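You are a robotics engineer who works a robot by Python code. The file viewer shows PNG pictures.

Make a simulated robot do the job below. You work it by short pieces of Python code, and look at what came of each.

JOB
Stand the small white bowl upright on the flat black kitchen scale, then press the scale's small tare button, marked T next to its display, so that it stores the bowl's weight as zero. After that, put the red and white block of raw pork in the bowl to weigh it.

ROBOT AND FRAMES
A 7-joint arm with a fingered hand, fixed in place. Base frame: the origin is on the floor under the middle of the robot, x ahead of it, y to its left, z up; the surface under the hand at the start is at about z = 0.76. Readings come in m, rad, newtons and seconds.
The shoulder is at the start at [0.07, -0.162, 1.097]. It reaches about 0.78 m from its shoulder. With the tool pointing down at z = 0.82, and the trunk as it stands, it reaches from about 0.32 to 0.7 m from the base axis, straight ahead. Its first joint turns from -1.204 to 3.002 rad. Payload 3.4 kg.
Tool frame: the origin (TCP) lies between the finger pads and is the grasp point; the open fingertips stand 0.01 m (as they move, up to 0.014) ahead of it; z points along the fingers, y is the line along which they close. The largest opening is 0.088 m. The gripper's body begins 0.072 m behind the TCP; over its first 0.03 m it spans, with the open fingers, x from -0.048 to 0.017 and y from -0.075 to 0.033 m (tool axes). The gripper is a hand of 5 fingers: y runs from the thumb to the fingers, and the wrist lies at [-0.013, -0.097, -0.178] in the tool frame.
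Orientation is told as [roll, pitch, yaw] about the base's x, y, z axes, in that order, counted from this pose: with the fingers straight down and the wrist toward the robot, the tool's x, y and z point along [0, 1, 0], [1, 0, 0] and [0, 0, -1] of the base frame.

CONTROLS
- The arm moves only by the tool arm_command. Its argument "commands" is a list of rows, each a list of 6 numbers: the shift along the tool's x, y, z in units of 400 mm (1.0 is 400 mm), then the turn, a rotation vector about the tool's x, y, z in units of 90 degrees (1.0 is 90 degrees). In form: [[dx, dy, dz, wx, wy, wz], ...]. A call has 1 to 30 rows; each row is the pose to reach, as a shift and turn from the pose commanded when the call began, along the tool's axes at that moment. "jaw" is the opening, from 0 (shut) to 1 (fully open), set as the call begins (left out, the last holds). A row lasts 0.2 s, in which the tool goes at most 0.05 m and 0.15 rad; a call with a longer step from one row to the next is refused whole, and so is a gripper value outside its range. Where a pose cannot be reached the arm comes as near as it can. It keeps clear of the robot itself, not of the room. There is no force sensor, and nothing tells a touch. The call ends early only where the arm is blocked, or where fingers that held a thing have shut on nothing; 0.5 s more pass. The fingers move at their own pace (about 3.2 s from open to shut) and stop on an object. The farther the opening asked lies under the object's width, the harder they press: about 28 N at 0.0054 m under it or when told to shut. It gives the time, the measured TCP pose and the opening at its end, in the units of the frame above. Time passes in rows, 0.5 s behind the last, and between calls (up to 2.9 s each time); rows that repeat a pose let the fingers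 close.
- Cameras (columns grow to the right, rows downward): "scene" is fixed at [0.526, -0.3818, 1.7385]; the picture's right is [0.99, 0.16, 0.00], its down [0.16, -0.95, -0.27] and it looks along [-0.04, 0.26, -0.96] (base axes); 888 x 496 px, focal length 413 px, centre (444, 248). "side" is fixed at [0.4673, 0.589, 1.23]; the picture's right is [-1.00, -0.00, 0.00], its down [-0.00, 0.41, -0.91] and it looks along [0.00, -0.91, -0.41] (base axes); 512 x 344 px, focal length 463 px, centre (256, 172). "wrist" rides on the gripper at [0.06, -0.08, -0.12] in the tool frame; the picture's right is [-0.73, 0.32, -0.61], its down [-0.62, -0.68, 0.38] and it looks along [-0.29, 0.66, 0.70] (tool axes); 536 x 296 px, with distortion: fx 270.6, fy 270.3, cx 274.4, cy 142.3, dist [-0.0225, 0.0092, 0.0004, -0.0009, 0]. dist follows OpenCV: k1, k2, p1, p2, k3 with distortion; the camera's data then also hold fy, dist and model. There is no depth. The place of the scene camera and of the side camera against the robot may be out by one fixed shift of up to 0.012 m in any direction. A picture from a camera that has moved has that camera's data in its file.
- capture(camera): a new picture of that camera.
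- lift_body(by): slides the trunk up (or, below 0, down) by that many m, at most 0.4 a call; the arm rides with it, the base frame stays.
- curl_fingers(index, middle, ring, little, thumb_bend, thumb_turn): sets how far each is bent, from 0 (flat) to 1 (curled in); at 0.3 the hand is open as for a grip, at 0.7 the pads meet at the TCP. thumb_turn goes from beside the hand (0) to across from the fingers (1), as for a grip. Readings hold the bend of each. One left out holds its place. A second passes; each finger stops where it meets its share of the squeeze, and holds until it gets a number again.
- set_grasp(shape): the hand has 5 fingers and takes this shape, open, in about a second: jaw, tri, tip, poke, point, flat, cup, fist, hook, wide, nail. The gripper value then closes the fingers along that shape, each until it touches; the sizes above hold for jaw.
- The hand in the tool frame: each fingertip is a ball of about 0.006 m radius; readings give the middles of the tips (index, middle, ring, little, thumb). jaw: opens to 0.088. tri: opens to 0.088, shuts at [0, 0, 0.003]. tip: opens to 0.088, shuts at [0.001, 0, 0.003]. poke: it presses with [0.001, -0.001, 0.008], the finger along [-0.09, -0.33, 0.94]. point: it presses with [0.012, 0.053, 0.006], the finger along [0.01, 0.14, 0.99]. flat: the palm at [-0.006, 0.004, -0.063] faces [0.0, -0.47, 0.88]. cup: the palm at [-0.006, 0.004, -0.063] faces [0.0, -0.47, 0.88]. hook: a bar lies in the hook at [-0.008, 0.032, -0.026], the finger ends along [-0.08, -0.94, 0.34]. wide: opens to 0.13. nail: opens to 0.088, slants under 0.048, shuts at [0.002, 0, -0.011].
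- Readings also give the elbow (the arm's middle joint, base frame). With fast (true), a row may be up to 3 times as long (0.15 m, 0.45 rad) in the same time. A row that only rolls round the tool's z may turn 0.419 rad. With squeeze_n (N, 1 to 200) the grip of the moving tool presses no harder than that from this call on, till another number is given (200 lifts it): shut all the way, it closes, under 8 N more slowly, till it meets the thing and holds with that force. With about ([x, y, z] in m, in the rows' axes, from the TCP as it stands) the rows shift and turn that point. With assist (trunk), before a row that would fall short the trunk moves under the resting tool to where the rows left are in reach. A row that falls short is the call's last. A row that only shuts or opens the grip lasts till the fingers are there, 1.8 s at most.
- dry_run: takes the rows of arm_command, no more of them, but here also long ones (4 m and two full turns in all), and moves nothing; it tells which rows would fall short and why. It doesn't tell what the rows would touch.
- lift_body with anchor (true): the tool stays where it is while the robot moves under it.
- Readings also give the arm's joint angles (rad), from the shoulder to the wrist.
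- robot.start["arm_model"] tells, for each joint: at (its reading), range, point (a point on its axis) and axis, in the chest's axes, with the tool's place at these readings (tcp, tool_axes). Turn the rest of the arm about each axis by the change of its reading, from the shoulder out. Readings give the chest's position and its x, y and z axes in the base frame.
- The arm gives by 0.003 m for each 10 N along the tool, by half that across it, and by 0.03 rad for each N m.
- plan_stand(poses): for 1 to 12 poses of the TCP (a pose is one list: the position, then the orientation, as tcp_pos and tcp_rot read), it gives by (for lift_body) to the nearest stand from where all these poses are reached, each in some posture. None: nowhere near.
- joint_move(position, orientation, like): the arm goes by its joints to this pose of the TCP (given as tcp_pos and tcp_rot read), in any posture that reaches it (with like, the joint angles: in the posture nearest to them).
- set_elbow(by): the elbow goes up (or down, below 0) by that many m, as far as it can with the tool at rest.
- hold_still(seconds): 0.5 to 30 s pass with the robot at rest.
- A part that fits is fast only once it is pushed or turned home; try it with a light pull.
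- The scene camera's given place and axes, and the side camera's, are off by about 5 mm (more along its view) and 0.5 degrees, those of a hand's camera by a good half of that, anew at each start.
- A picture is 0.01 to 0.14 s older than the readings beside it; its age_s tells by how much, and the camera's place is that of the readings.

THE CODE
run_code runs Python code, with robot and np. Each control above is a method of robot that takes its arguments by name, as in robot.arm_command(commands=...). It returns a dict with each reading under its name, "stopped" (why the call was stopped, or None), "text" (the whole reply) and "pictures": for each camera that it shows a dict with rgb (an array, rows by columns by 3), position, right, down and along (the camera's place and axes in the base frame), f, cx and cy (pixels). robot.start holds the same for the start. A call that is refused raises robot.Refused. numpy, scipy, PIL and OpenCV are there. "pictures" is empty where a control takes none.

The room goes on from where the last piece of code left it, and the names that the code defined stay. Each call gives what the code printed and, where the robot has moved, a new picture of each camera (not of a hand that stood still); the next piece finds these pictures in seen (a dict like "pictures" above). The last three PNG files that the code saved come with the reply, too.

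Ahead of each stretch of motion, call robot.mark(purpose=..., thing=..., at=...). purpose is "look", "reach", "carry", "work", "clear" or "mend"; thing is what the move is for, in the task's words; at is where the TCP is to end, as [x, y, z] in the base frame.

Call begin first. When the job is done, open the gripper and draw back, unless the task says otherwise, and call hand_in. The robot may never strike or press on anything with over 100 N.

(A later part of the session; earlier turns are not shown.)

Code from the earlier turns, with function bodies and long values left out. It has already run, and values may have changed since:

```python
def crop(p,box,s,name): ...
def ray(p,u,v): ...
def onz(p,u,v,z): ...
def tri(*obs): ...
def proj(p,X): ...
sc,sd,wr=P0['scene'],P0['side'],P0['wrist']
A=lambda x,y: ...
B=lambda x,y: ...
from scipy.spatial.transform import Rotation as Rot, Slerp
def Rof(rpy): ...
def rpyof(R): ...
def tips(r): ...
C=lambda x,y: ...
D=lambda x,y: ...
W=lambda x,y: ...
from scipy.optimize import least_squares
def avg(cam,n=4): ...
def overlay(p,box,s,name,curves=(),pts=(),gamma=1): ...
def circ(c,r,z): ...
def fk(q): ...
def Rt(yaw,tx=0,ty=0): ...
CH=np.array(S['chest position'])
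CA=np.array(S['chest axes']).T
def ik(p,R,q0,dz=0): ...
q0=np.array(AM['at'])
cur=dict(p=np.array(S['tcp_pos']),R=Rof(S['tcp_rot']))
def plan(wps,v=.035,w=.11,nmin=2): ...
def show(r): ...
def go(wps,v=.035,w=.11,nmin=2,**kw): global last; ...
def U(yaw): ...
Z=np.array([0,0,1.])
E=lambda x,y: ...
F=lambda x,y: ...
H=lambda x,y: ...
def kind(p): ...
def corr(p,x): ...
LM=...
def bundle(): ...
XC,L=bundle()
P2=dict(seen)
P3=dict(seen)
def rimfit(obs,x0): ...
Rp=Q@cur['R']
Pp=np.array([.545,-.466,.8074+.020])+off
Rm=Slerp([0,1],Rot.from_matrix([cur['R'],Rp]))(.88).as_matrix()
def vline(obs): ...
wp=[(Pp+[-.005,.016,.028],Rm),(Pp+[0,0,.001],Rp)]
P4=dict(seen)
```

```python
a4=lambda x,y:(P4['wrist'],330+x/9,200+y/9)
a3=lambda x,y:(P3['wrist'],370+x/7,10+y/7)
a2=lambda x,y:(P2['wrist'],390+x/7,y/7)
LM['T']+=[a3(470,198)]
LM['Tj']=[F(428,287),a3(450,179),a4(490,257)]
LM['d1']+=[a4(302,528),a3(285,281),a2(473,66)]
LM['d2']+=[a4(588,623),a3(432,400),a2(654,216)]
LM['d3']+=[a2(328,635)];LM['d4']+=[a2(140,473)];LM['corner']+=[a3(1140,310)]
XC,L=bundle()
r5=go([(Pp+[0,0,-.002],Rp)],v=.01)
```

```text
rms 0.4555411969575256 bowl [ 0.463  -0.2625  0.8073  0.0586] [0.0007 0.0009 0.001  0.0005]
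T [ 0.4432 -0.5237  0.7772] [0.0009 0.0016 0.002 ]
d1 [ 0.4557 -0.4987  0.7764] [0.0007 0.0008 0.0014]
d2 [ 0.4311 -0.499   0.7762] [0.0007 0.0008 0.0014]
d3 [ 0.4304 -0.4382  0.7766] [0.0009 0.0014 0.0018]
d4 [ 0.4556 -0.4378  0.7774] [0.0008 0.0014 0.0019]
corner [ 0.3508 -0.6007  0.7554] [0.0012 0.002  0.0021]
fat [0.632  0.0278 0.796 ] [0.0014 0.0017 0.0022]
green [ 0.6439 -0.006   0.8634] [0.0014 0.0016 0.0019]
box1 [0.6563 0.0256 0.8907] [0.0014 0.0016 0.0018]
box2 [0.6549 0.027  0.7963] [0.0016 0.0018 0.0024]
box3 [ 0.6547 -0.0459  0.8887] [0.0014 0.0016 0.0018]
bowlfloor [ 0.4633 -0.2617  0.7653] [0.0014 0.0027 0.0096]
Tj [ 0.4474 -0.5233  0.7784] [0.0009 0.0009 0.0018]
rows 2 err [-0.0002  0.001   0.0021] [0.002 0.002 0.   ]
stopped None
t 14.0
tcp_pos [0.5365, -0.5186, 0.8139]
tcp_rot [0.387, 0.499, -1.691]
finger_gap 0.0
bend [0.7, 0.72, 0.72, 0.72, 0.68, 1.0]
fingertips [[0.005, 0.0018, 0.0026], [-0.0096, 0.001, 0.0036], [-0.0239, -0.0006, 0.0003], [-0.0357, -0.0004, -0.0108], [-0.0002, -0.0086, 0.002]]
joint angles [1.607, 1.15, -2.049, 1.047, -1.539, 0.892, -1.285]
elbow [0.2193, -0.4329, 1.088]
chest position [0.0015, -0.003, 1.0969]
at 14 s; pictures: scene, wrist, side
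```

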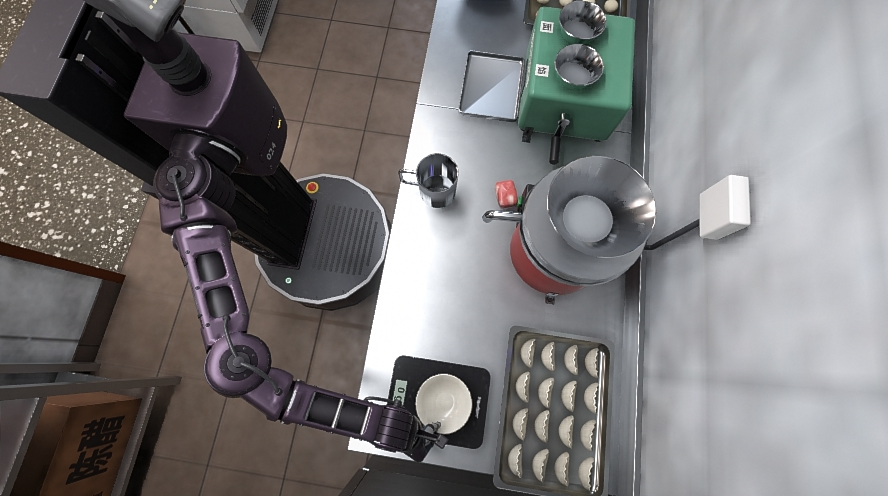

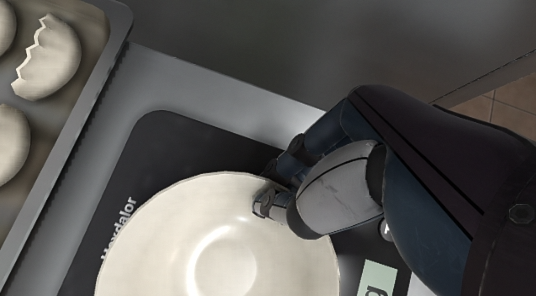

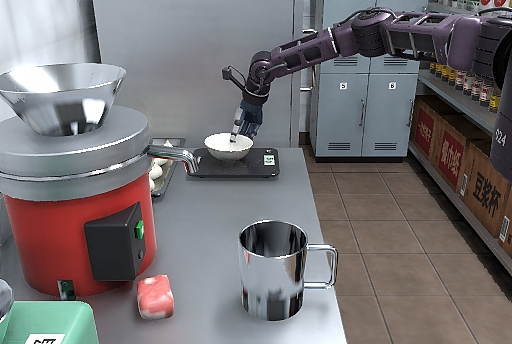

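```python
r5=go([(Pp+[0,0,-.0045],Rp)],v=.01)
p=robot.capture(camera='scene')['pictures']['scene'];overlay(p,(375,345,500,460),7,'a.png')
```

```text
rows 2 err [-0.0006  0.0004  0.001 ] [0.002 0.002 0.   ]
stopped None
t 14.6
tcp_pos [0.5361, -0.5192, 0.8103]
tcp_rot [0.387, 0.499, -1.691]
finger_gap 0.0
bend [0.7, 0.72, 0.72, 0.72, 0.68, 1.0]
fingertips [[0.005, 0.0018, 0.0026], [-0.0096, 0.001, 0.0036], [-0.0239, -0.0006, 0.0003], [-0.0357, -0.0004, -0.0108], [-0.0002, -0.0086, 0.002]]
joint angles [1.6, 1.15, -2.047, 1.042, -1.536, 0.885, -1.288]
elbow [0.2191, -0.4318, 1.0881]
chest position [0.0015, -0.003, 1.0969]
at 15 s; pictures: scene, wrist, side, a.png
```

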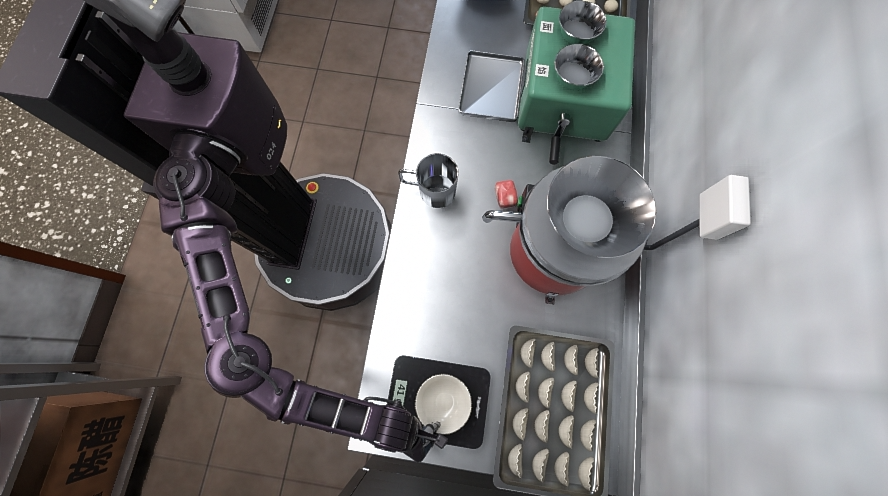

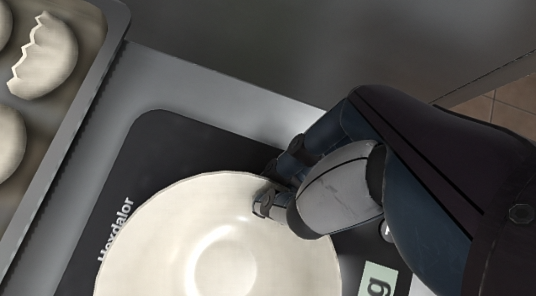

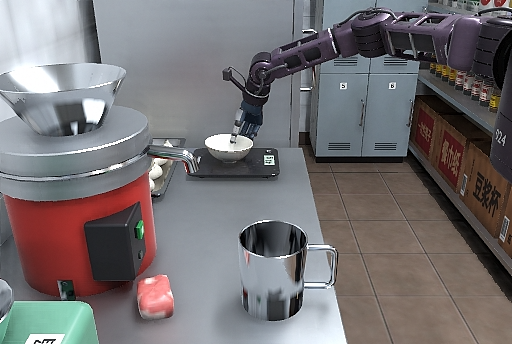

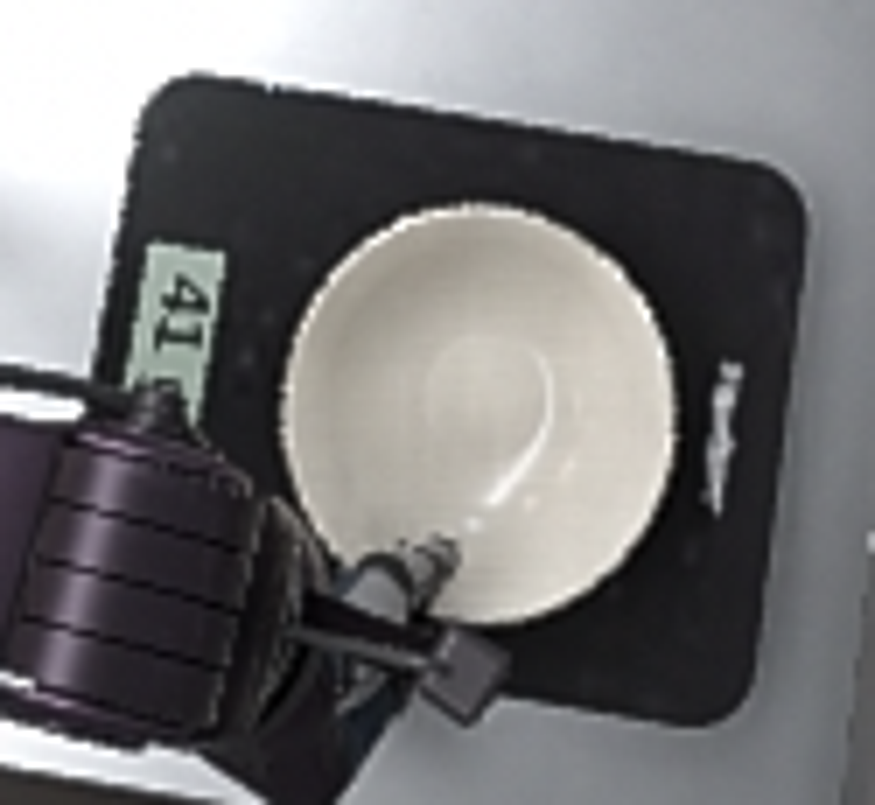

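```python
BT=np.array([.4436,-.5234,.7785]);Rk=Rt(-45,0,0)
ball=np.array([.001,-.001,.002])
hov=BT+[0,0,.006+.04]-Rk@ball
out=cur['p']+.045*(np.cos(np.radians(24))*Z+np.sin(np.radians(24))*U(-97))+[-.006,0,0]
Rm=Slerp([0,1],Rot.from_matrix([Rp,Rk]))(.6).as_matrix()
wp=[(out,Rp),(np.array([.475,-.533,.856]),Rm),(hov,Rk)]
d=robot.dry_run(commands=plan(wp,v=.02)[0]);print(d['text'])
if 'every row is in reach' in d['text']:
    robot.mark(purpose='clear',thing='small white bowl',at=out.tolist())
    r=robot.arm_command(commands=[[0]*6],jaw=.32);print(r['finger_gap'])
    robot.mark(purpose='reach',thing='tare button',at=hov.tolist())
    go(wp,v=.02)
    r6=robot.set_grasp(shape='poke');show(r6)
```

```text
every row is in reach
fingertips at the last pose, as now bent (base frame): [[0.447, -0.522, 0.825], [0.437, -0.532, 0.825], [0.425, -0.541, 0.828], [0.417, -0.55, 0.838], [0.437, -0.519, 0.826]]
0.0289
rows 17 err [-0.0019  0.0008  0.002 ] [-0.002 -0.002  0.002]
stopped None
t 19.8
tcp_pos [0.4417, -0.524, 0.8285]
tcp_rot [0.0, -0.003, -0.783]
finger_gap 0.0286
bend [0.57, 0.58, 0.58, 0.57, 0.57, 1.0]
fingertips [[0.0057, 0.0201, 0.0035], [-0.0089, 0.019, 0.0029], [-0.0231, 0.0203, -0.0011], [-0.0362, 0.0224, -0.0101], [0.0006, -0.0209, 0.0019]]
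joint angles [1.747, 1.51, -2.079, 1.655, -2.243, 0.927, -1.894]
elbow [0.1141, -0.4695, 1.0944]
chest position [0.0, -0.0036, 1.0982]
stopped None
t 21.4
tcp_pos [0.4419, -0.5242, 0.829]
tcp_rot [-0.002, -0.003, -0.784]
finger_gap 0.0
bend [0.68, 0.9, 0.92, 0.91, 1.0, 0.96]
fingertips [[0.0017, 0.0055, 0.0038], [-0.008, -0.0032, -0.0342], [-0.0205, -0.0057, -0.0416], [-0.0331, -0.0066, -0.0455], [0.0075, 0.0013, -0.0324]]
joint angles [1.749, 1.51, -2.077, 1.655, -2.241, 0.927, -1.895]
elbow [0.1141, -0.4695, 1.0944]
chest position [0.0, -0.0037, 1.0982]
at 21 s; pictures: scene, wrist, side
```

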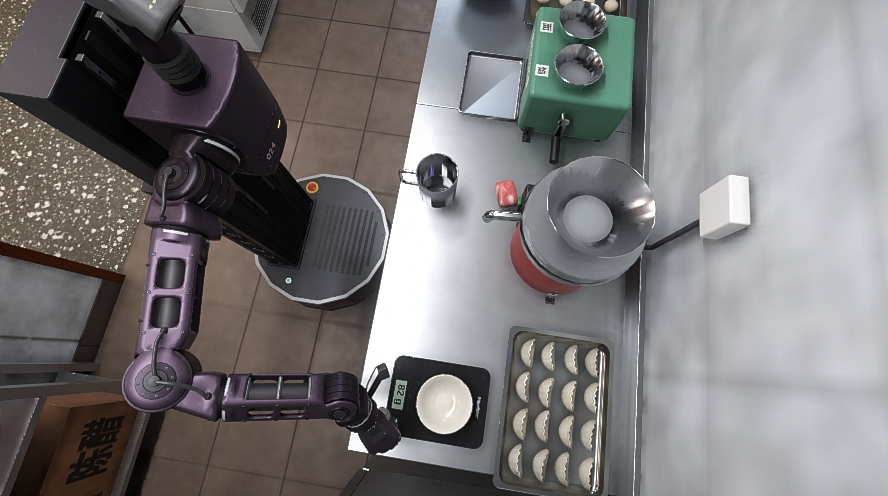

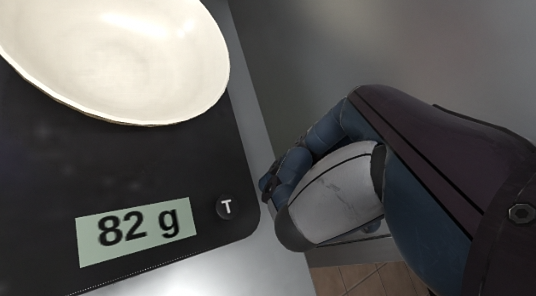

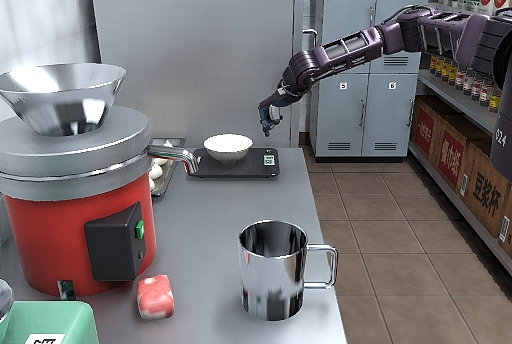

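```python
P6=dict(seen);w6=corr(P6['wrist'],XC)
t6=tips(r6)[0];print(t6)
overlay(w6,(170,150,310,250),8,'a.png',[circ(BT,.007,BT[2])],[t6,np.r_[t6[:2],BT[2]],L['d1'],L['d2']],gamma=.7)
overlay(corr(P6['side'],XC),(240,100,300,180),10,'b.png',[],[t6,BT])
```

```text
[ 0.44699761 -0.52689331  0.82521312]
at 21 s; pictures: a.png, b.png
```

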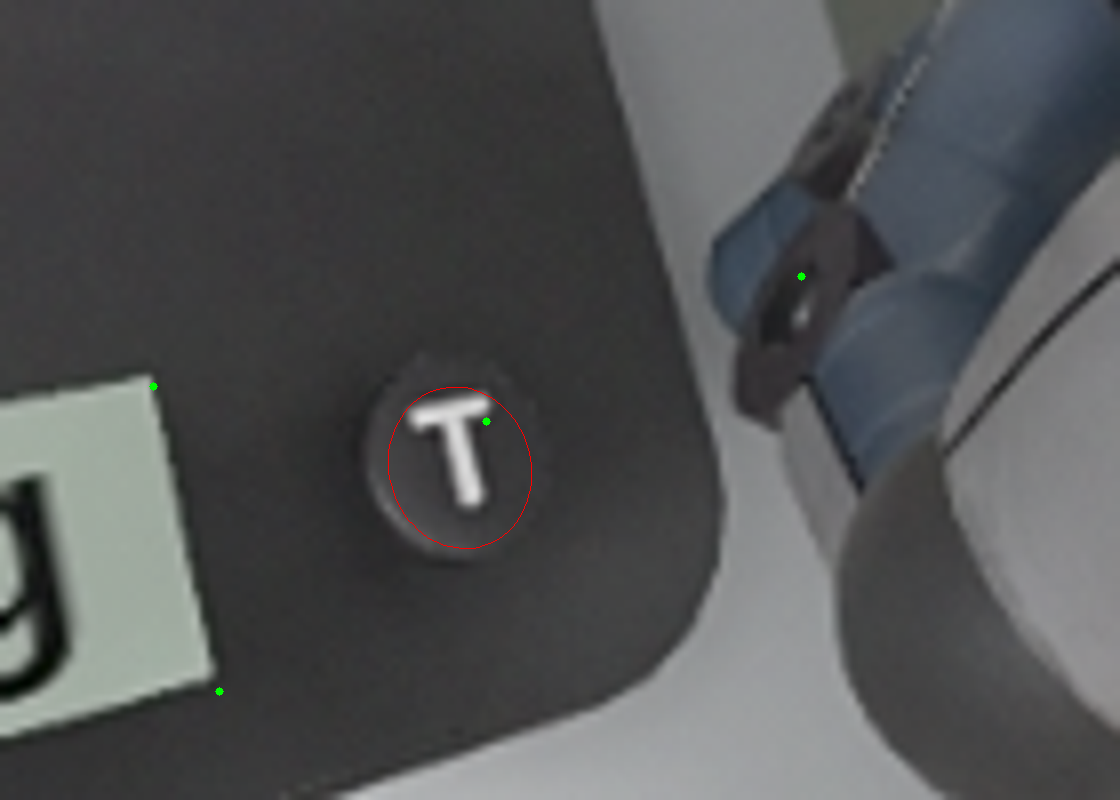

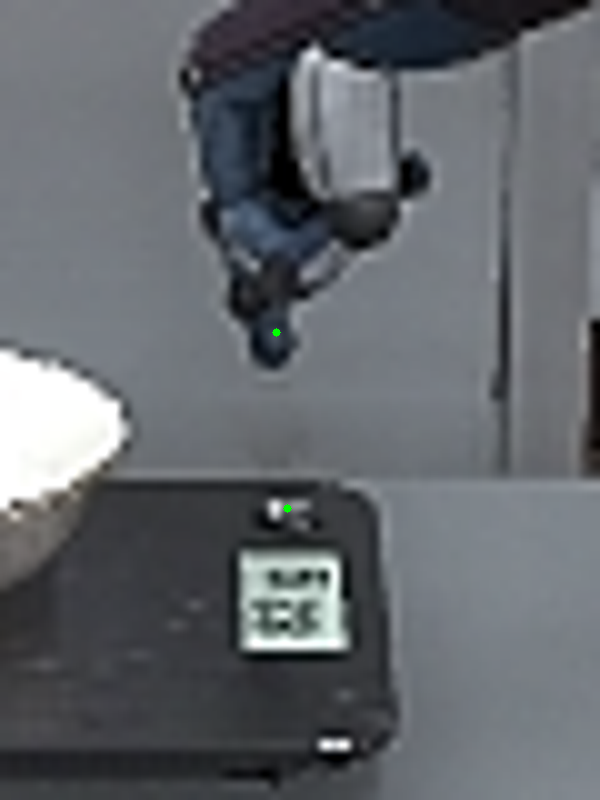

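```python
press=cur['p']+[-.0028,.003,-.0425]
robot.mark(purpose='work',thing='tare button',at=press.tolist())
r7=go([(press+[0,0,.014],Rk),(press,Rk)],v=.008)
print(tips(r7)[0])
p=robot.capture(camera='wrist')['pictures']['wrist'];overlay(p,(80,110,340,296),4,'a.png',gamma=.7)
```

```text
rows 7 err [-0.0012  0.0002  0.0028] [-0.004 -0.004  0.001]
stopped None
t 23.3
tcp_pos [0.4396, -0.5216, 0.7868]
tcp_rot [0.0, -0.005, -0.784]
finger_gap 0.0
bend [0.71, 0.93, 0.95, 0.96, 1.0, 1.0]
fingertips [[0.0012, 0.0, 0.0026], [-0.0082, -0.0029, -0.0393], [-0.0208, -0.0052, -0.0471], [-0.0302, -0.0074, -0.0528], [0.005, -0.0031, -0.0351]]
joint angles [1.639, 1.461, -2.122, 1.611, -2.323, 0.812, -1.758]
elbow [0.1293, -0.4652, 1.0861]
chest position [-0.0005, -0.0032, 1.0983]
[ 0.44045655 -0.52075947  0.78420003]
at 23 s; pictures: scene, wrist, side, a.png
```

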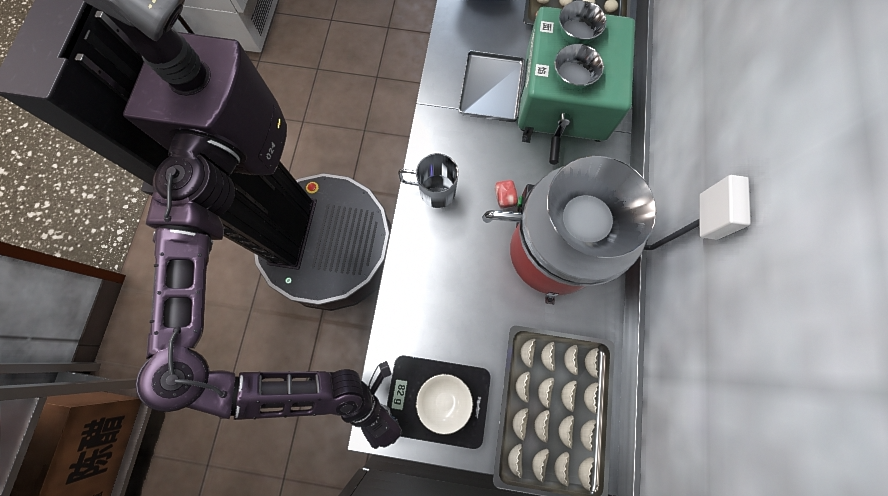

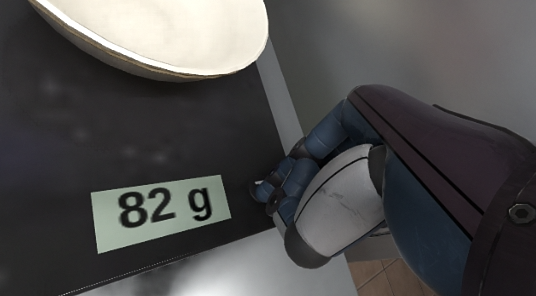

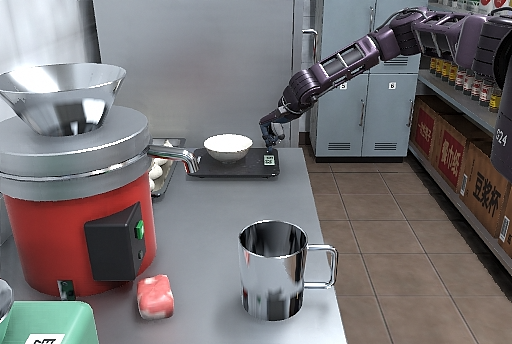

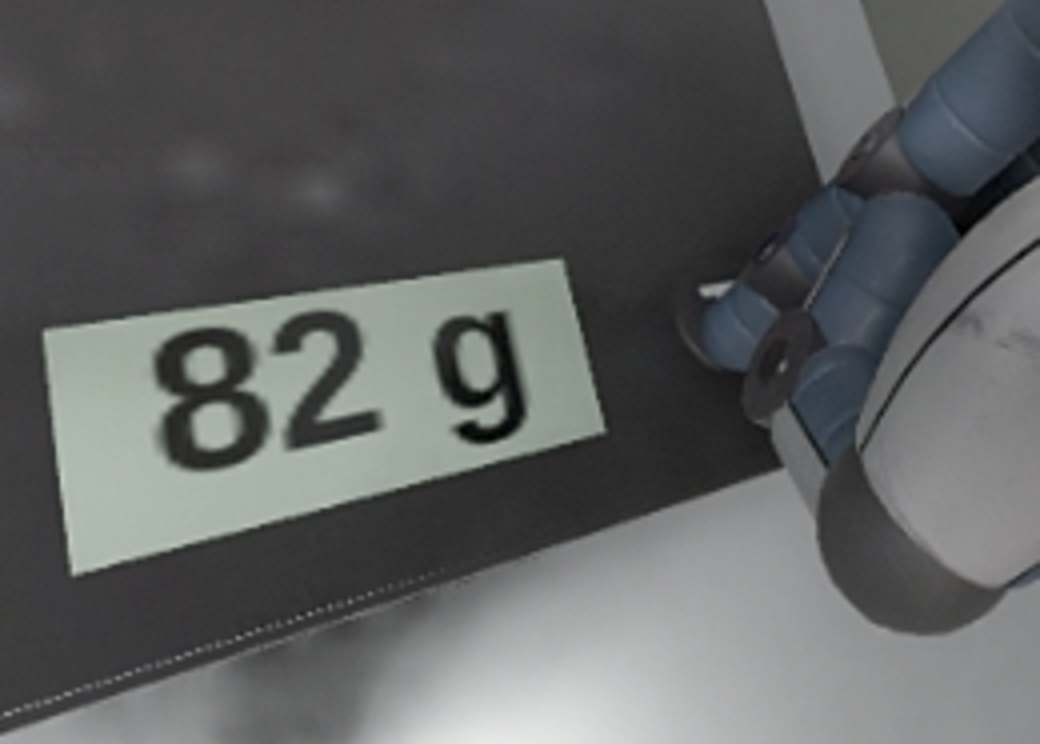

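```python
press2=press+[.0015,-.001,-.003]
robot.mark(purpose='work',thing='tare button',at=press2.tolist())
r7=go([(press2,Rk)],v=.008)
print(tips(r7)[0])
p=robot.capture(camera='wrist')['pictures']['wrist'];overlay(p,(80,110,340,296),4,'a.png',gamma=.7)
```

```text
rows 2 err [-0.0017  0.0006  0.0067] [-0.002 -0.006 -0.002]
stopped None
t 24.1
tcp_pos [0.4406, -0.5222, 0.7877]
tcp_rot [0.003, -0.006, -0.787]
finger_gap 0.0
bend [0.72, 0.93, 0.95, 0.96, 1.0, 1.0]
fingertips [[0.0018, -0.0021, 0.002], [-0.0082, -0.0029, -0.0393], [-0.0208, -0.0052, -0.0471], [-0.0302, -0.0074, -0.0528], [0.0046, -0.0028, -0.034]]
joint angles [1.634, 1.456, -2.122, 1.6, -2.321, 0.803, -1.756]
elbow [0.1314, -0.4675, 1.0863]
chest position [-0.002, -0.0019, 1.0966]
[ 0.440405   -0.51944622  0.78569284]
at 24 s; pictures: scene, wrist, side, a.png
```

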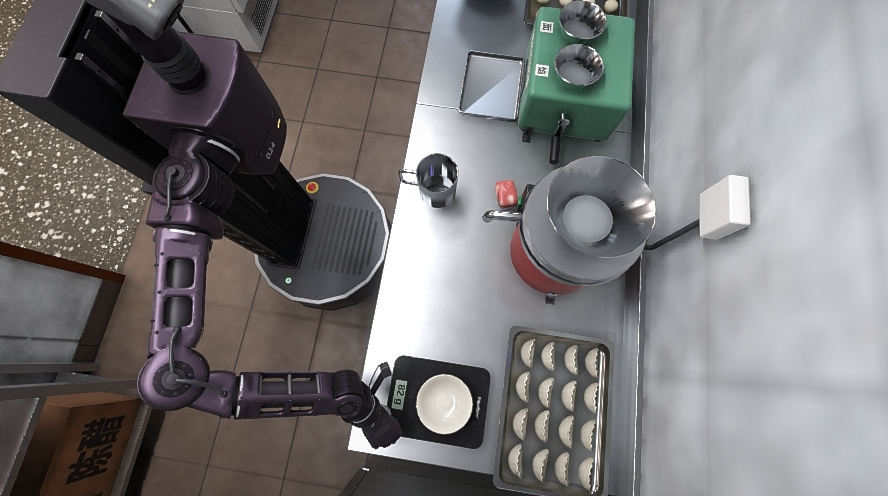

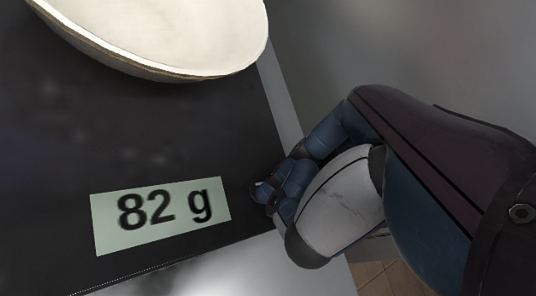

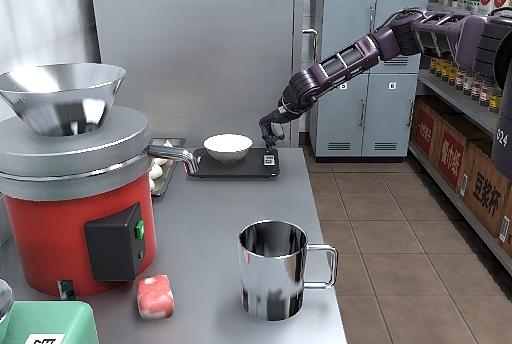

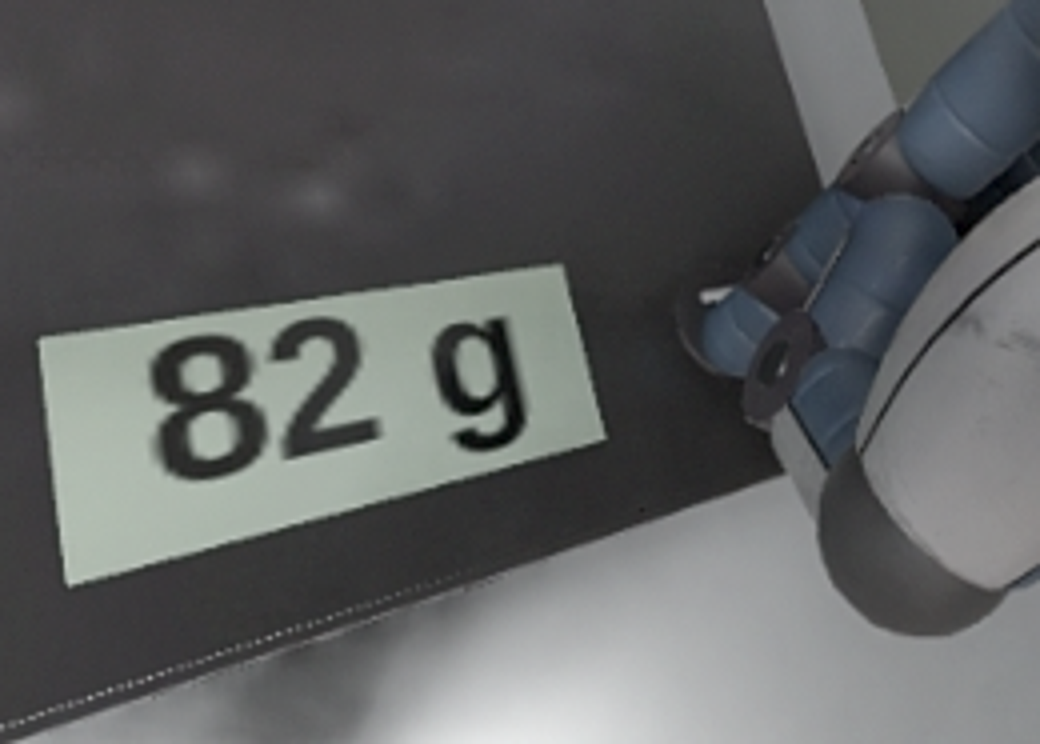

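```python
up=press+[0,.002,.04]
robot.mark(purpose='clear',thing='tare button',at=up.tolist())
r8=go([(up,Rk)],v=.012)
```

```text
rows 5 err [-0.0014  0.0009  0.0002] [-0.004 -0.001  0.001]
stopped None
t 25.4
tcp_pos [0.4394, -0.5189, 0.8242]
tcp_rot [-0.002, -0.003, -0.784]
finger_gap 0.0
bend [0.71, 0.93, 0.95, 0.96, 1.0, 1.0]
fingertips [[0.0024, 0.0017, 0.0028], [-0.0082, -0.0029, -0.0393], [-0.0208, -0.0052, -0.0471], [-0.0302, -0.0074, -0.0528], [0.0053, -0.0035, -0.0343]]
joint angles [1.709, 1.513, -2.044, 1.674, -2.258, 0.935, -1.876]
elbow [0.1148, -0.4695, 1.0886]
chest position [0.0003, -0.0031, 1.0981]
at 25 s; pictures: scene, wrist, side
```

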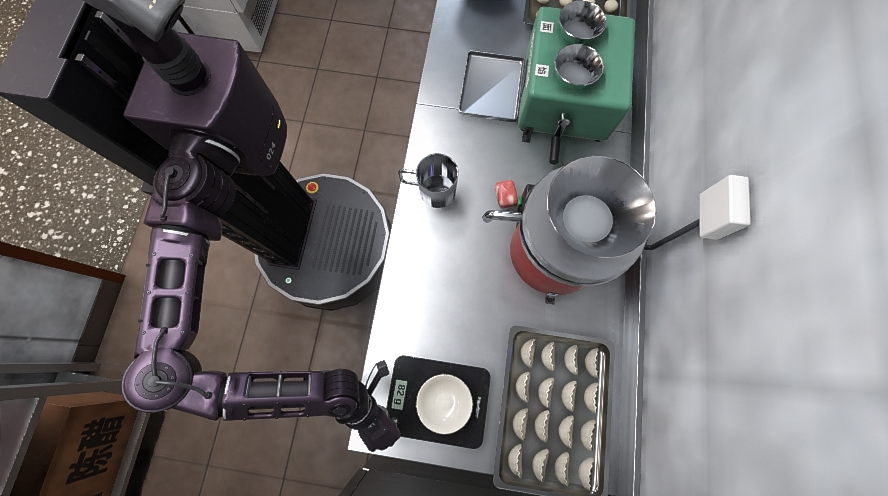

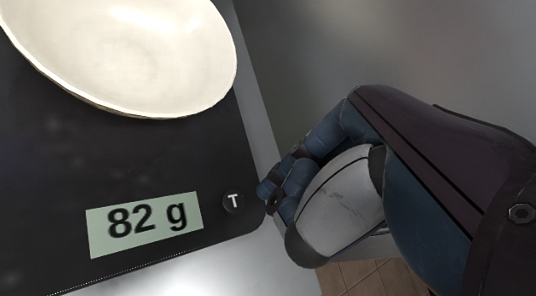

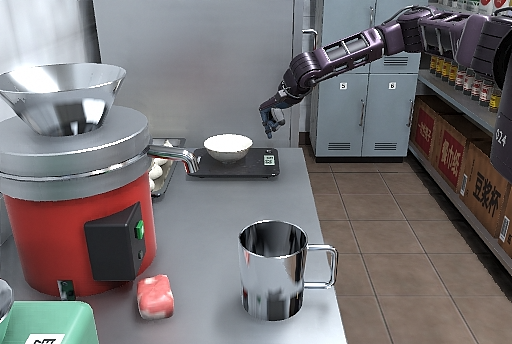

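```python
P8=dict(seen)
robot.hold_still(seconds=1.5)
p=robot.capture(camera='wrist')['pictures']['wrist'];overlay(p,(70,150,310,280),5,'a.png',gamma=.7)
```

```text
at 27 s; pictures: scene, wrist, side, a.png
```

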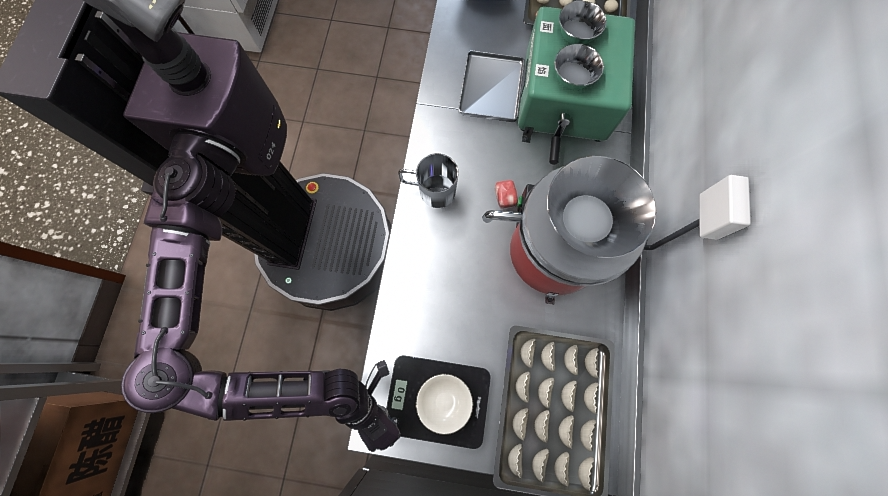

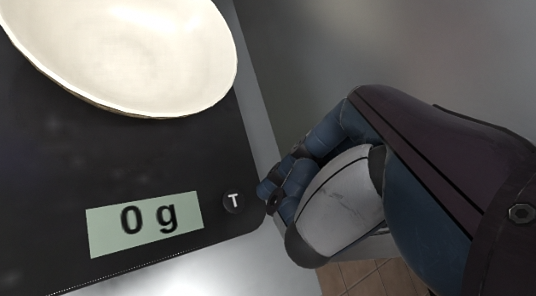

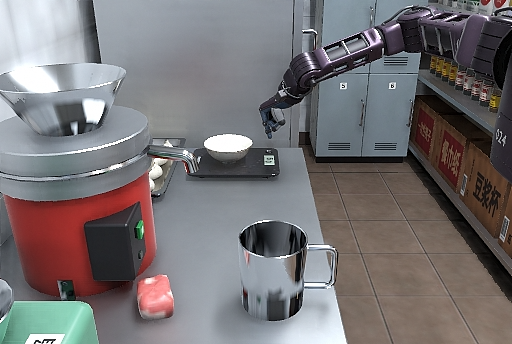

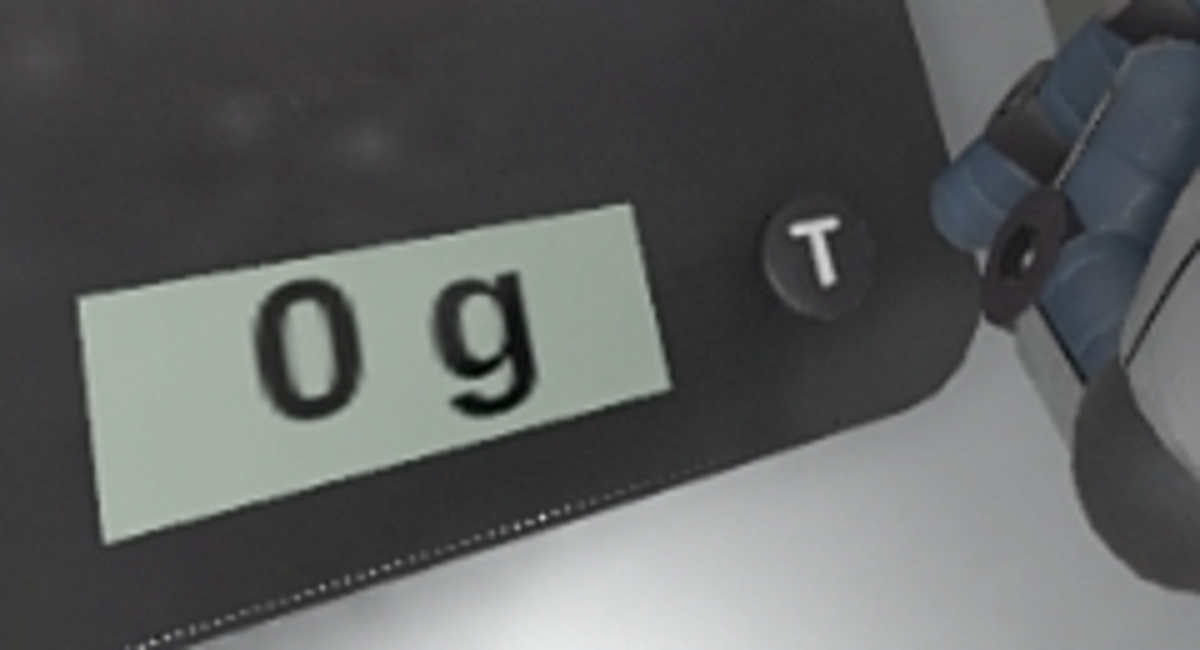

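```python
P9=dict(seen)
scc,sdc,wrc=corr(P9['scene'],XC),corr(P9['side'],XC),corr(wr,XC)
def boxc(c,h,yaw):
    R=Rot.from_euler('z',yaw,degrees=True).as_matrix()
    s=[(-1,-1,-1),(1,-1,-1),(1,1,-1),(-1,1,-1),(-1,-1,-1),(-1,-1,1),(1,-1,1),(1,-1,-1),(1,-1,1),(1,1,1),(1,1,-1),(1,1,1),(-1,1,1),(-1,1,-1),(-1,1,1),(-1,-1,1)]
    return np.array(c)+(np.array(s)*h)@R.T
# silhouette fit of a rounded box
sil=[(scc,[C(*q)[1:] for q in [(632,330),(642,312),(690,303),(728,298),(745,312),(762,375),(766,435),(752,455),(700,464),(668,466),(652,445),(636,380)]]),
(sdc,[D(*q)[1:] for q in [(138,465),(170,440),(250,423),(286,427),(308,505),(320,560),(317,625),(290,640),(165,646),(148,610),(136,520)]]),
(wrc,[W(*q)[1:] for q in [(95,405),(130,345),(175,295),(205,287),(330,325),(440,380),(452,410),(425,480),(385,528),(350,533),(240,508),(110,460)]])]
ang=np.linspace(0,2*np.pi,24,endpoint=False);DD=np.c_[np.cos(ang),np.sin(ang)]
def silfit(sil,x0):
    def f(x):
        r=[];rr=x[6]
        V=boxc([x[0],x[1],.76+x[4]],np.array(x[2:5])-rr,x[5])
        for p,q in sil:
            u=proj(p,V);k=rr*p['f']/((V-p['position'])@p['along']).mean()
            r+=list((u@DD.T).max(0)+k-(np.array(q)@DD.T).max(0))
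        return r
    s=least_squares(f,x0,x_scale=[.01]*5+[10,.01]);print(s.x.round(4),np.std(s.fun));return s.x
PK=silfit(sil,[.62,.04,.021,.031,.017,17,.006])
gc=(.753,-.068)
cur_=[boxc([PK[0],PK[1],.76+PK[4]],PK[2:5],PK[5]),circ(gc,.1,.77),circ(gc,.105,.985),circ(gc,.105,.925),circ(gc,.085,1.06),circ((.449,.032),.043,.87),boxc([.685,-.01,.843],[.03,.036,.047],0)]
overlay(sdc,(0,40,350,344),3,'a.png',cur_)
overlay(scc,(390,60,680,320),4,'b.png',cur_)
overlay(wrc,(0,0,400,220),3,'c.png',cur_)
print('crank',tri((scc,554,161),(wrc,58,9)))
```

```text
[6.21200e-01 4.55000e-02 2.45000e-02 3.59000e-02 1.88000e-02 1.88196e+01
 1.31000e-02] 0.8541513694228514
crank (array([0.7271, 0.1396, 0.8052]), [0.0015, 0.0015])
at 27 s; pictures: a.png, b.png, c.png
```

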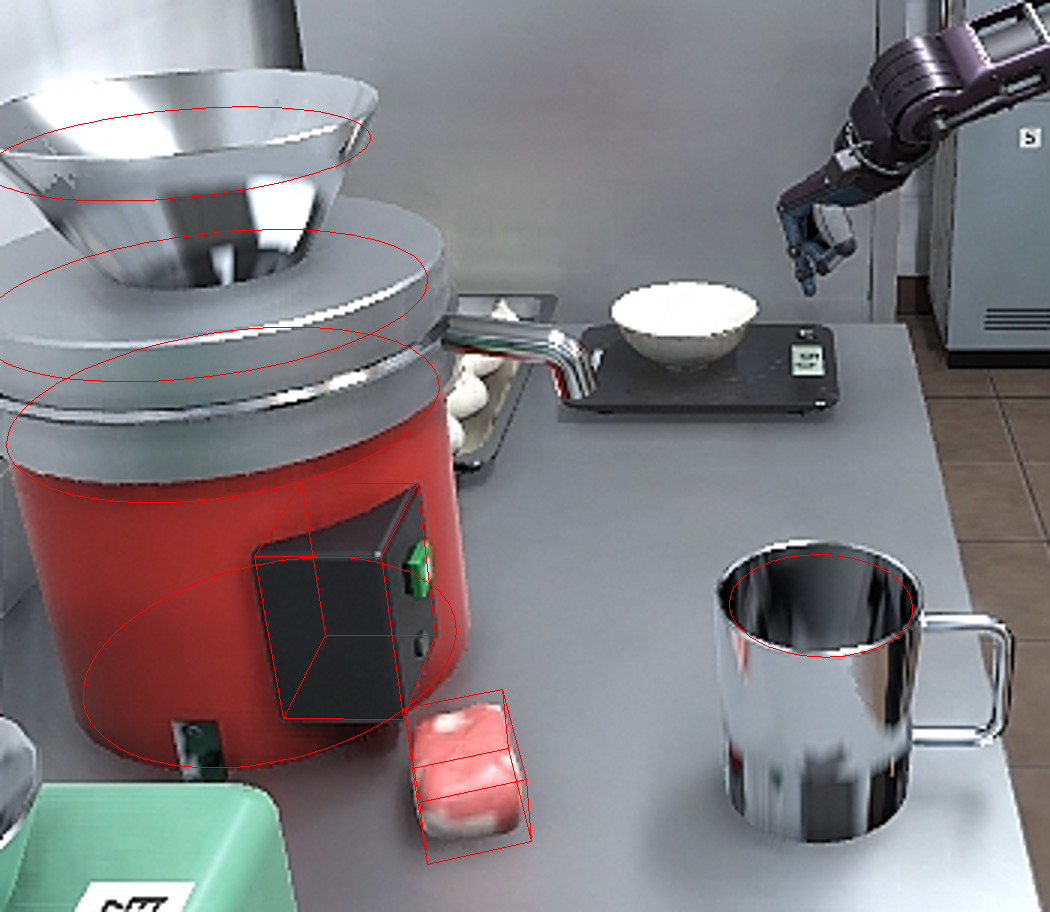

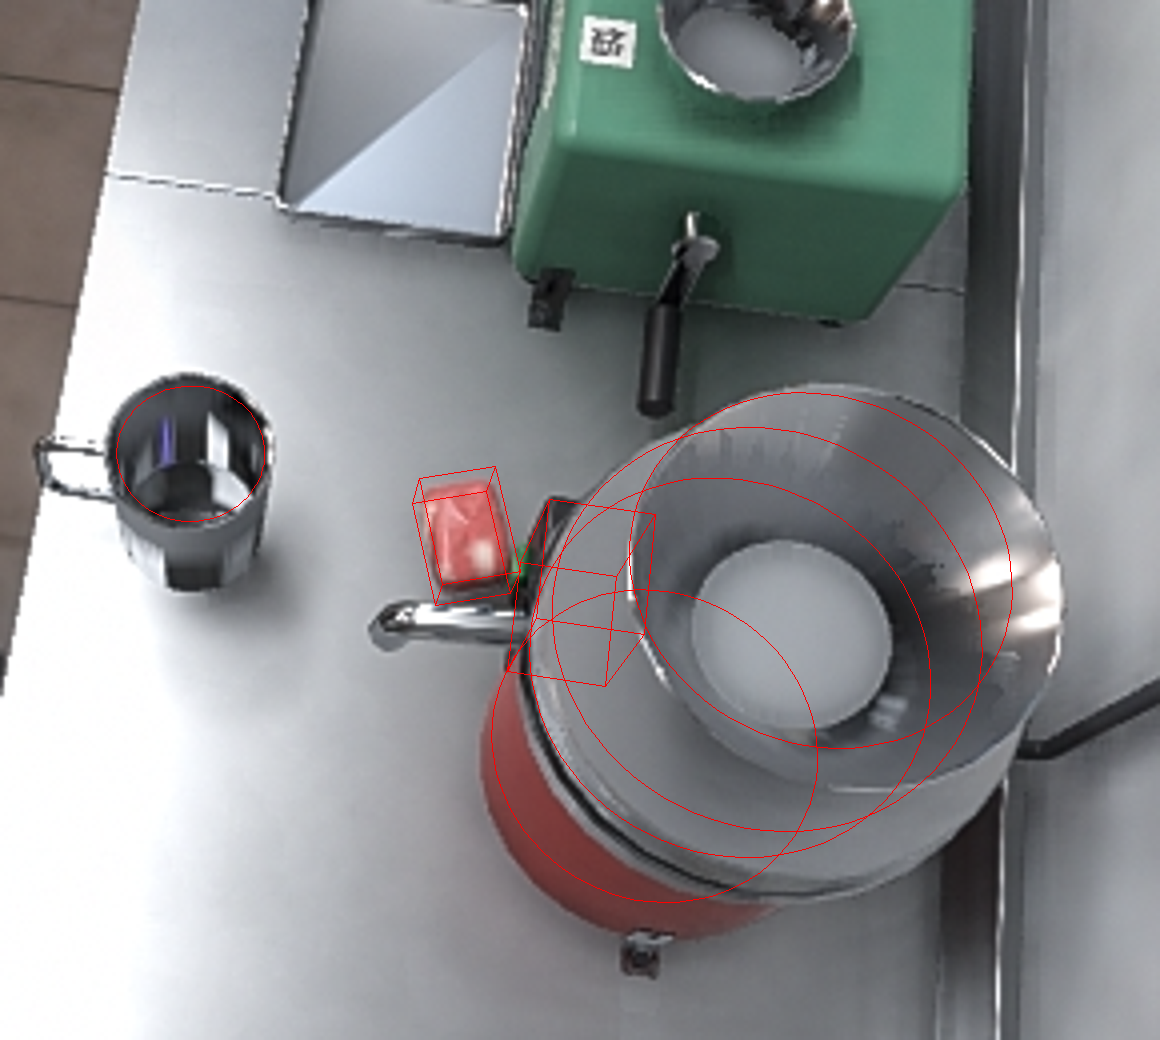

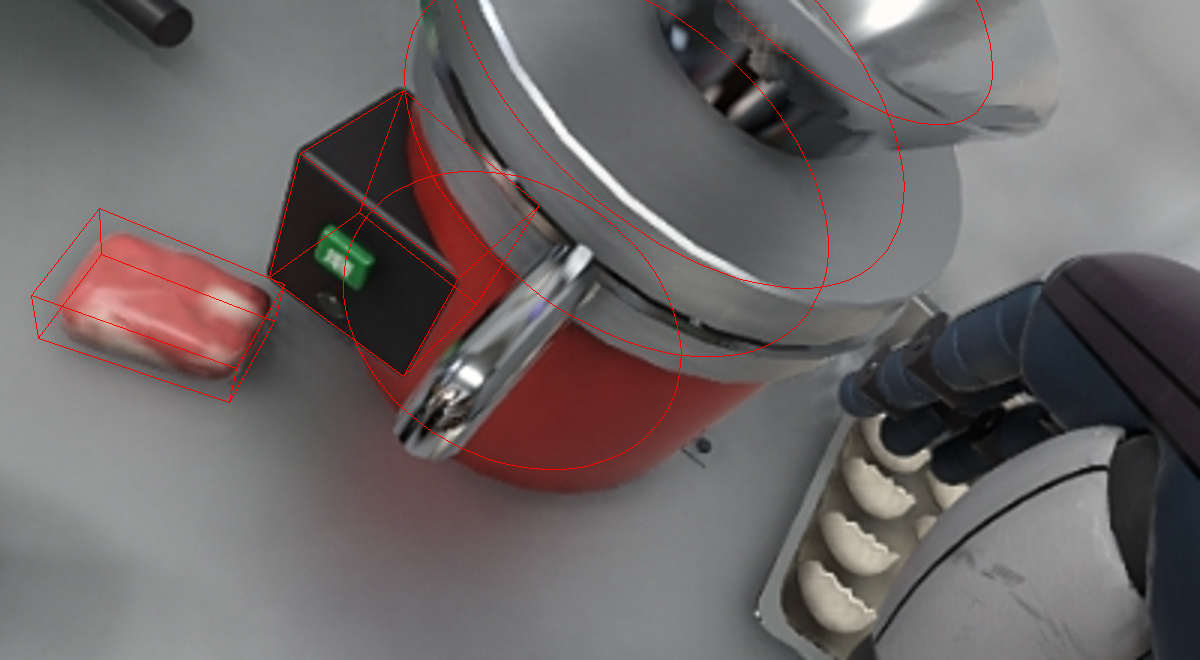

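```python
def seg(a,b,r,n=6): return [np.r_[np.array(a)+(np.array(b)-a)*t,r] for t in np.linspace(0,1,n)]
def handsph(g=.064,tri_=False):
    h=g/2+.006;s=[]
    s+=seg([.005,h,.003],[.010,.028,-.072],.008)
    s+=seg([-.009,h,.003],[-.008,h+.009,-.035],.008)+seg([-.008,h+.009,-.035],[-.006,.028,-.072],.008)
    if tri_:
        s+=seg([-.023,.022,-.028],[-.023,.026,-.072],.009)+seg([-.023,.022,-.028],[-.021,-.005,-.035],.009)
        s+=seg([-.037,.018,-.038],[-.04,.02,-.078],.009)+seg([-.037,.018,-.038],[-.032,-.005,-.042],.009)
    else:
        s+=seg([-.023,h,0],[-.023,h+.004,-.035],.008)+seg([-.023,h+.004,-.035],[-.023,.026,-.072],.008)
        s+=seg([-.036,h,-.013],[-.04,.022,-.078],.008)
    s+=seg([0,-h,.001],[.003,-.03,-.05],.008)+seg([.003,-.03,-.05],[.003,-.022,-.085],.014)
    for x in(-.035,-.015,.005): s+=seg([x,.02,-.08],[x*.6-.005,-.045,-.112],.015)
    s+=seg([-.013,-.05,-.12],[-.013,-.075,-.148],.033,3)+[np.r_[-.013,-.097,-.178,.048]]
    s+=[np.r_[.062,-.085,-.126,.022]]+seg([.06,-.085,-.126],[.01,-.07,-.14],.01)
    return np.array(s)
def dbox(P,a,b):
    a,b=np.array(a),np.array(b);q=np.abs(P-(a+b)/2)-(b-a)/2;return np.linalg.norm(np.maximum(q,0),axis=1)+np.minimum(q.max(1),0)
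def dcyl(P,c,r,z0,z1):
    q=np.c_[np.linalg.norm(P[:,:2]-c,axis=1)-r,np.abs(P[:,2]-(z0+z1)/2)-(z1-z0)/2];return np.linalg.norm(np.maximum(q,0),axis=1)+np.minimum(q.max(1),0)
OB=dict(box=lambda P:dbox(P,[.655,-.046,.796],[.73,.027,.891]),btn=lambda P:dbox(P,[.643,-.022,.85],[.66,.01,.877]),
 grinder=lambda P:np.minimum(dcyl(P,(.765,-.08),.121,.76,1.005),dcyl(P,(.765,-.08),.1,1,1.09)),spout=lambda P:dbox(P,[.562,-.094,.912],[.66,-.066,.968]),
 mug=lambda P:np.minimum(dcyl(P,(.449,.032),.049,.76,.877),dbox(P,[.36,.02,.78],[.41,.045,.865])),green=lambda P:np.minimum(dbox(P,[.62,.2,.76],[.87,.42,.96]),dbox(P,[.71,.13,.79],[.745,.2,.88])))
def clear(p,R,q=None,H=None):
    H=handsph() if H is None else H
    P=p+H[:,:3]@R.T;r=H[:,3]
    if q is not None:
        J=fk(q)[2]@CA.T+CH;F_=np.array(seg(J[3],J[5],.045,10));P=np.r_[P,F_[:,:3]];r=np.r_[r,F_[:,3]]
    return {k:round(float((f(P)-r).min()),3) for k,f in OB.items()}
pc=np.array([.6212,.0455,.780]);ax=U(18.8+90)
for yaw,tx,ty in [(20,0,0),(20,0,-12),(20,0,-20),(22,5,-15),(22,8,-20),(25,5,-20),(20,0,-28)]:
    R=Rt(yaw,tx,ty);p=pc+.006*ax;q,e,er=ik(p,R,q0)
    print(yaw,tx,ty,q.round(2),round(e,3),'\n   jaw',clear(p,R,q),'\n   tri',clear(p,R,q,handsph(tri_=True)))
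```

```text
20 0 0 [ 1.4   0.18 -1.8   1.15 -2.15  0.8  -2.21] 0.0 
   jaw {'box': -0.01, 'btn': -0.001, 'grinder': 0.018, 'spout': 0.024, 'mug': 0.024, 'green': 0.075} 
   tri {'box': -0.01, 'btn': -0.001, 'grinder': 0.02, 'spout': 0.024, 'mug': 0.024, 'green': 0.075}
20 0 -12 [ 1.44  0.08 -1.89  1.13 -2.26  0.94 -2.15] 0.0 
   jaw {'box': -0.001, 'btn': 0.016, 'grinder': 0.022, 'spout': 0.052, 'mug': 0.025, 'green': 0.07} 
   tri {'box': 0.001, 'btn': 0.015, 'grinder': 0.033, 'spout': 0.052, 'mug': 0.025, 'green': 0.07}
20 0 -20 [ 1.45  0.01 -1.95  1.1  -2.3   1.02 -2.13] 0.0 
   jaw {'box': 0.002, 'btn': 0.027, 'grinder': 0.025, 'spout': 0.07, 'mug': 0.03, 'green': 0.068} 
   tri {'box': 0.006, 'btn': 0.023, 'grinder': 0.038, 'spout': 0.07, 'mug': 0.03, 'green': 0.068}
22 5 -15 [ 1.45  0.03 -1.9   1.03 -2.13  0.97 -2.32] 0.0 
   jaw {'box': 0.002, 'btn': 0.023, 'grinder': 0.023, 'spout': 0.055, 'mug': 0.032, 'green': 0.066} 
   tri {'box': 0.001, 'btn': 0.022, 'grinder': 0.033, 'spout': 0.055, 'mug': 0.032, 'green': 0.066}
22 8 -20 [ 1.45 -0.04 -1.92  0.94 -2.09  1.03 -2.4 ] 0.0 
   jaw {'box': 0.004, 'btn': 0.032, 'grinder': 0.025, 'spout': 0.066, 'mug': 0.039, 'green': 0.063} 
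   tri {'box': 0.005, 'btn': 0.027, 'grinder': 0.036, 'spout': 0.066, 'mug': 0.039, 'green': 0.063}
25 5 -20 [ 1.46  0.   -1.93  1.04 -2.17  0.98 -2.34] 0.0 
   jaw {'box': 0.006, 'btn': 0.032, 'grinder': 0.026, 'spout': 0.064, 'mug': 0.028, 'green': 0.064} 
   tri {'box': 0.006, 'btn': 0.027, 'grinder': 0.038, 'spout': 0.064, 'mug': 0.028, 'green': 0.064}
20 0 -28 [ 1.45 -0.06 -2.01  1.06 -2.34  1.1  -2.14] 0.0 
   jaw {'box': 0.005, 'btn': 0.034, 'grinder': 0.028, 'spout': 0.088, 'mug': 0.024, 'green': 0.065} 
   tri {'box': 0.012, 'btn': 0.029, 'grinder': 0.043, 'spout': 0.088, 'mug': 0.024, 'green': 0.065}
at 27 s; pictures: none, as the robot has not moved
```

```python
Rq=Rt(21,2,-24);Gq=pc+.004*ax
preq=Gq+[-.014,.016,.06]
wp=[(np.array([.45,-.40,.90]),Rt(-35,0,-3)),(np.array([.475,-.10,.955]),Rt(-3,0,-14)),(np.array([.545,.035,.935]),Rt(16,2,-22)),(preq,Rq)]
def check(wp,q,H,**k):
    rows,X=plan(wp,**k);m={}
    for x in X:
        R=cur['R']@Rot.from_rotvec(x[3:]).as_matrix();q,e,er=ik(x[:3],R,np.array(q));c=clear(x[:3],R,q,H)
        for a,b in c.items(): m[a]=min(m.get(a,9),b)
        if e>.002: print('short',x[:3],e)
    print(len(rows),m,q.round(2));print(robot.dry_run(commands=rows)['text'])
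check(wp,r8['joint angles'],handsph(tri_=True),v=.042)
```

```text
22 {'box': 0.028, 'btn': 0.039, 'grinder': 0.06, 'spout': 0.027, 'mug': 0.041, 'green': 0.066} [ 1.68 -0.06 -2.11  1.2  -2.06  1.06 -2.11]
every row is in reach
fingertips at the last pose, as now bent (base frame): [[0.605, 0.067, 0.836], [0.6, 0.073, 0.879], [0.6, 0.064, 0.892], [0.602, 0.057, 0.9], [0.596, 0.083, 0.87]]
at 27 s; pictures: scene, wrist, side
```

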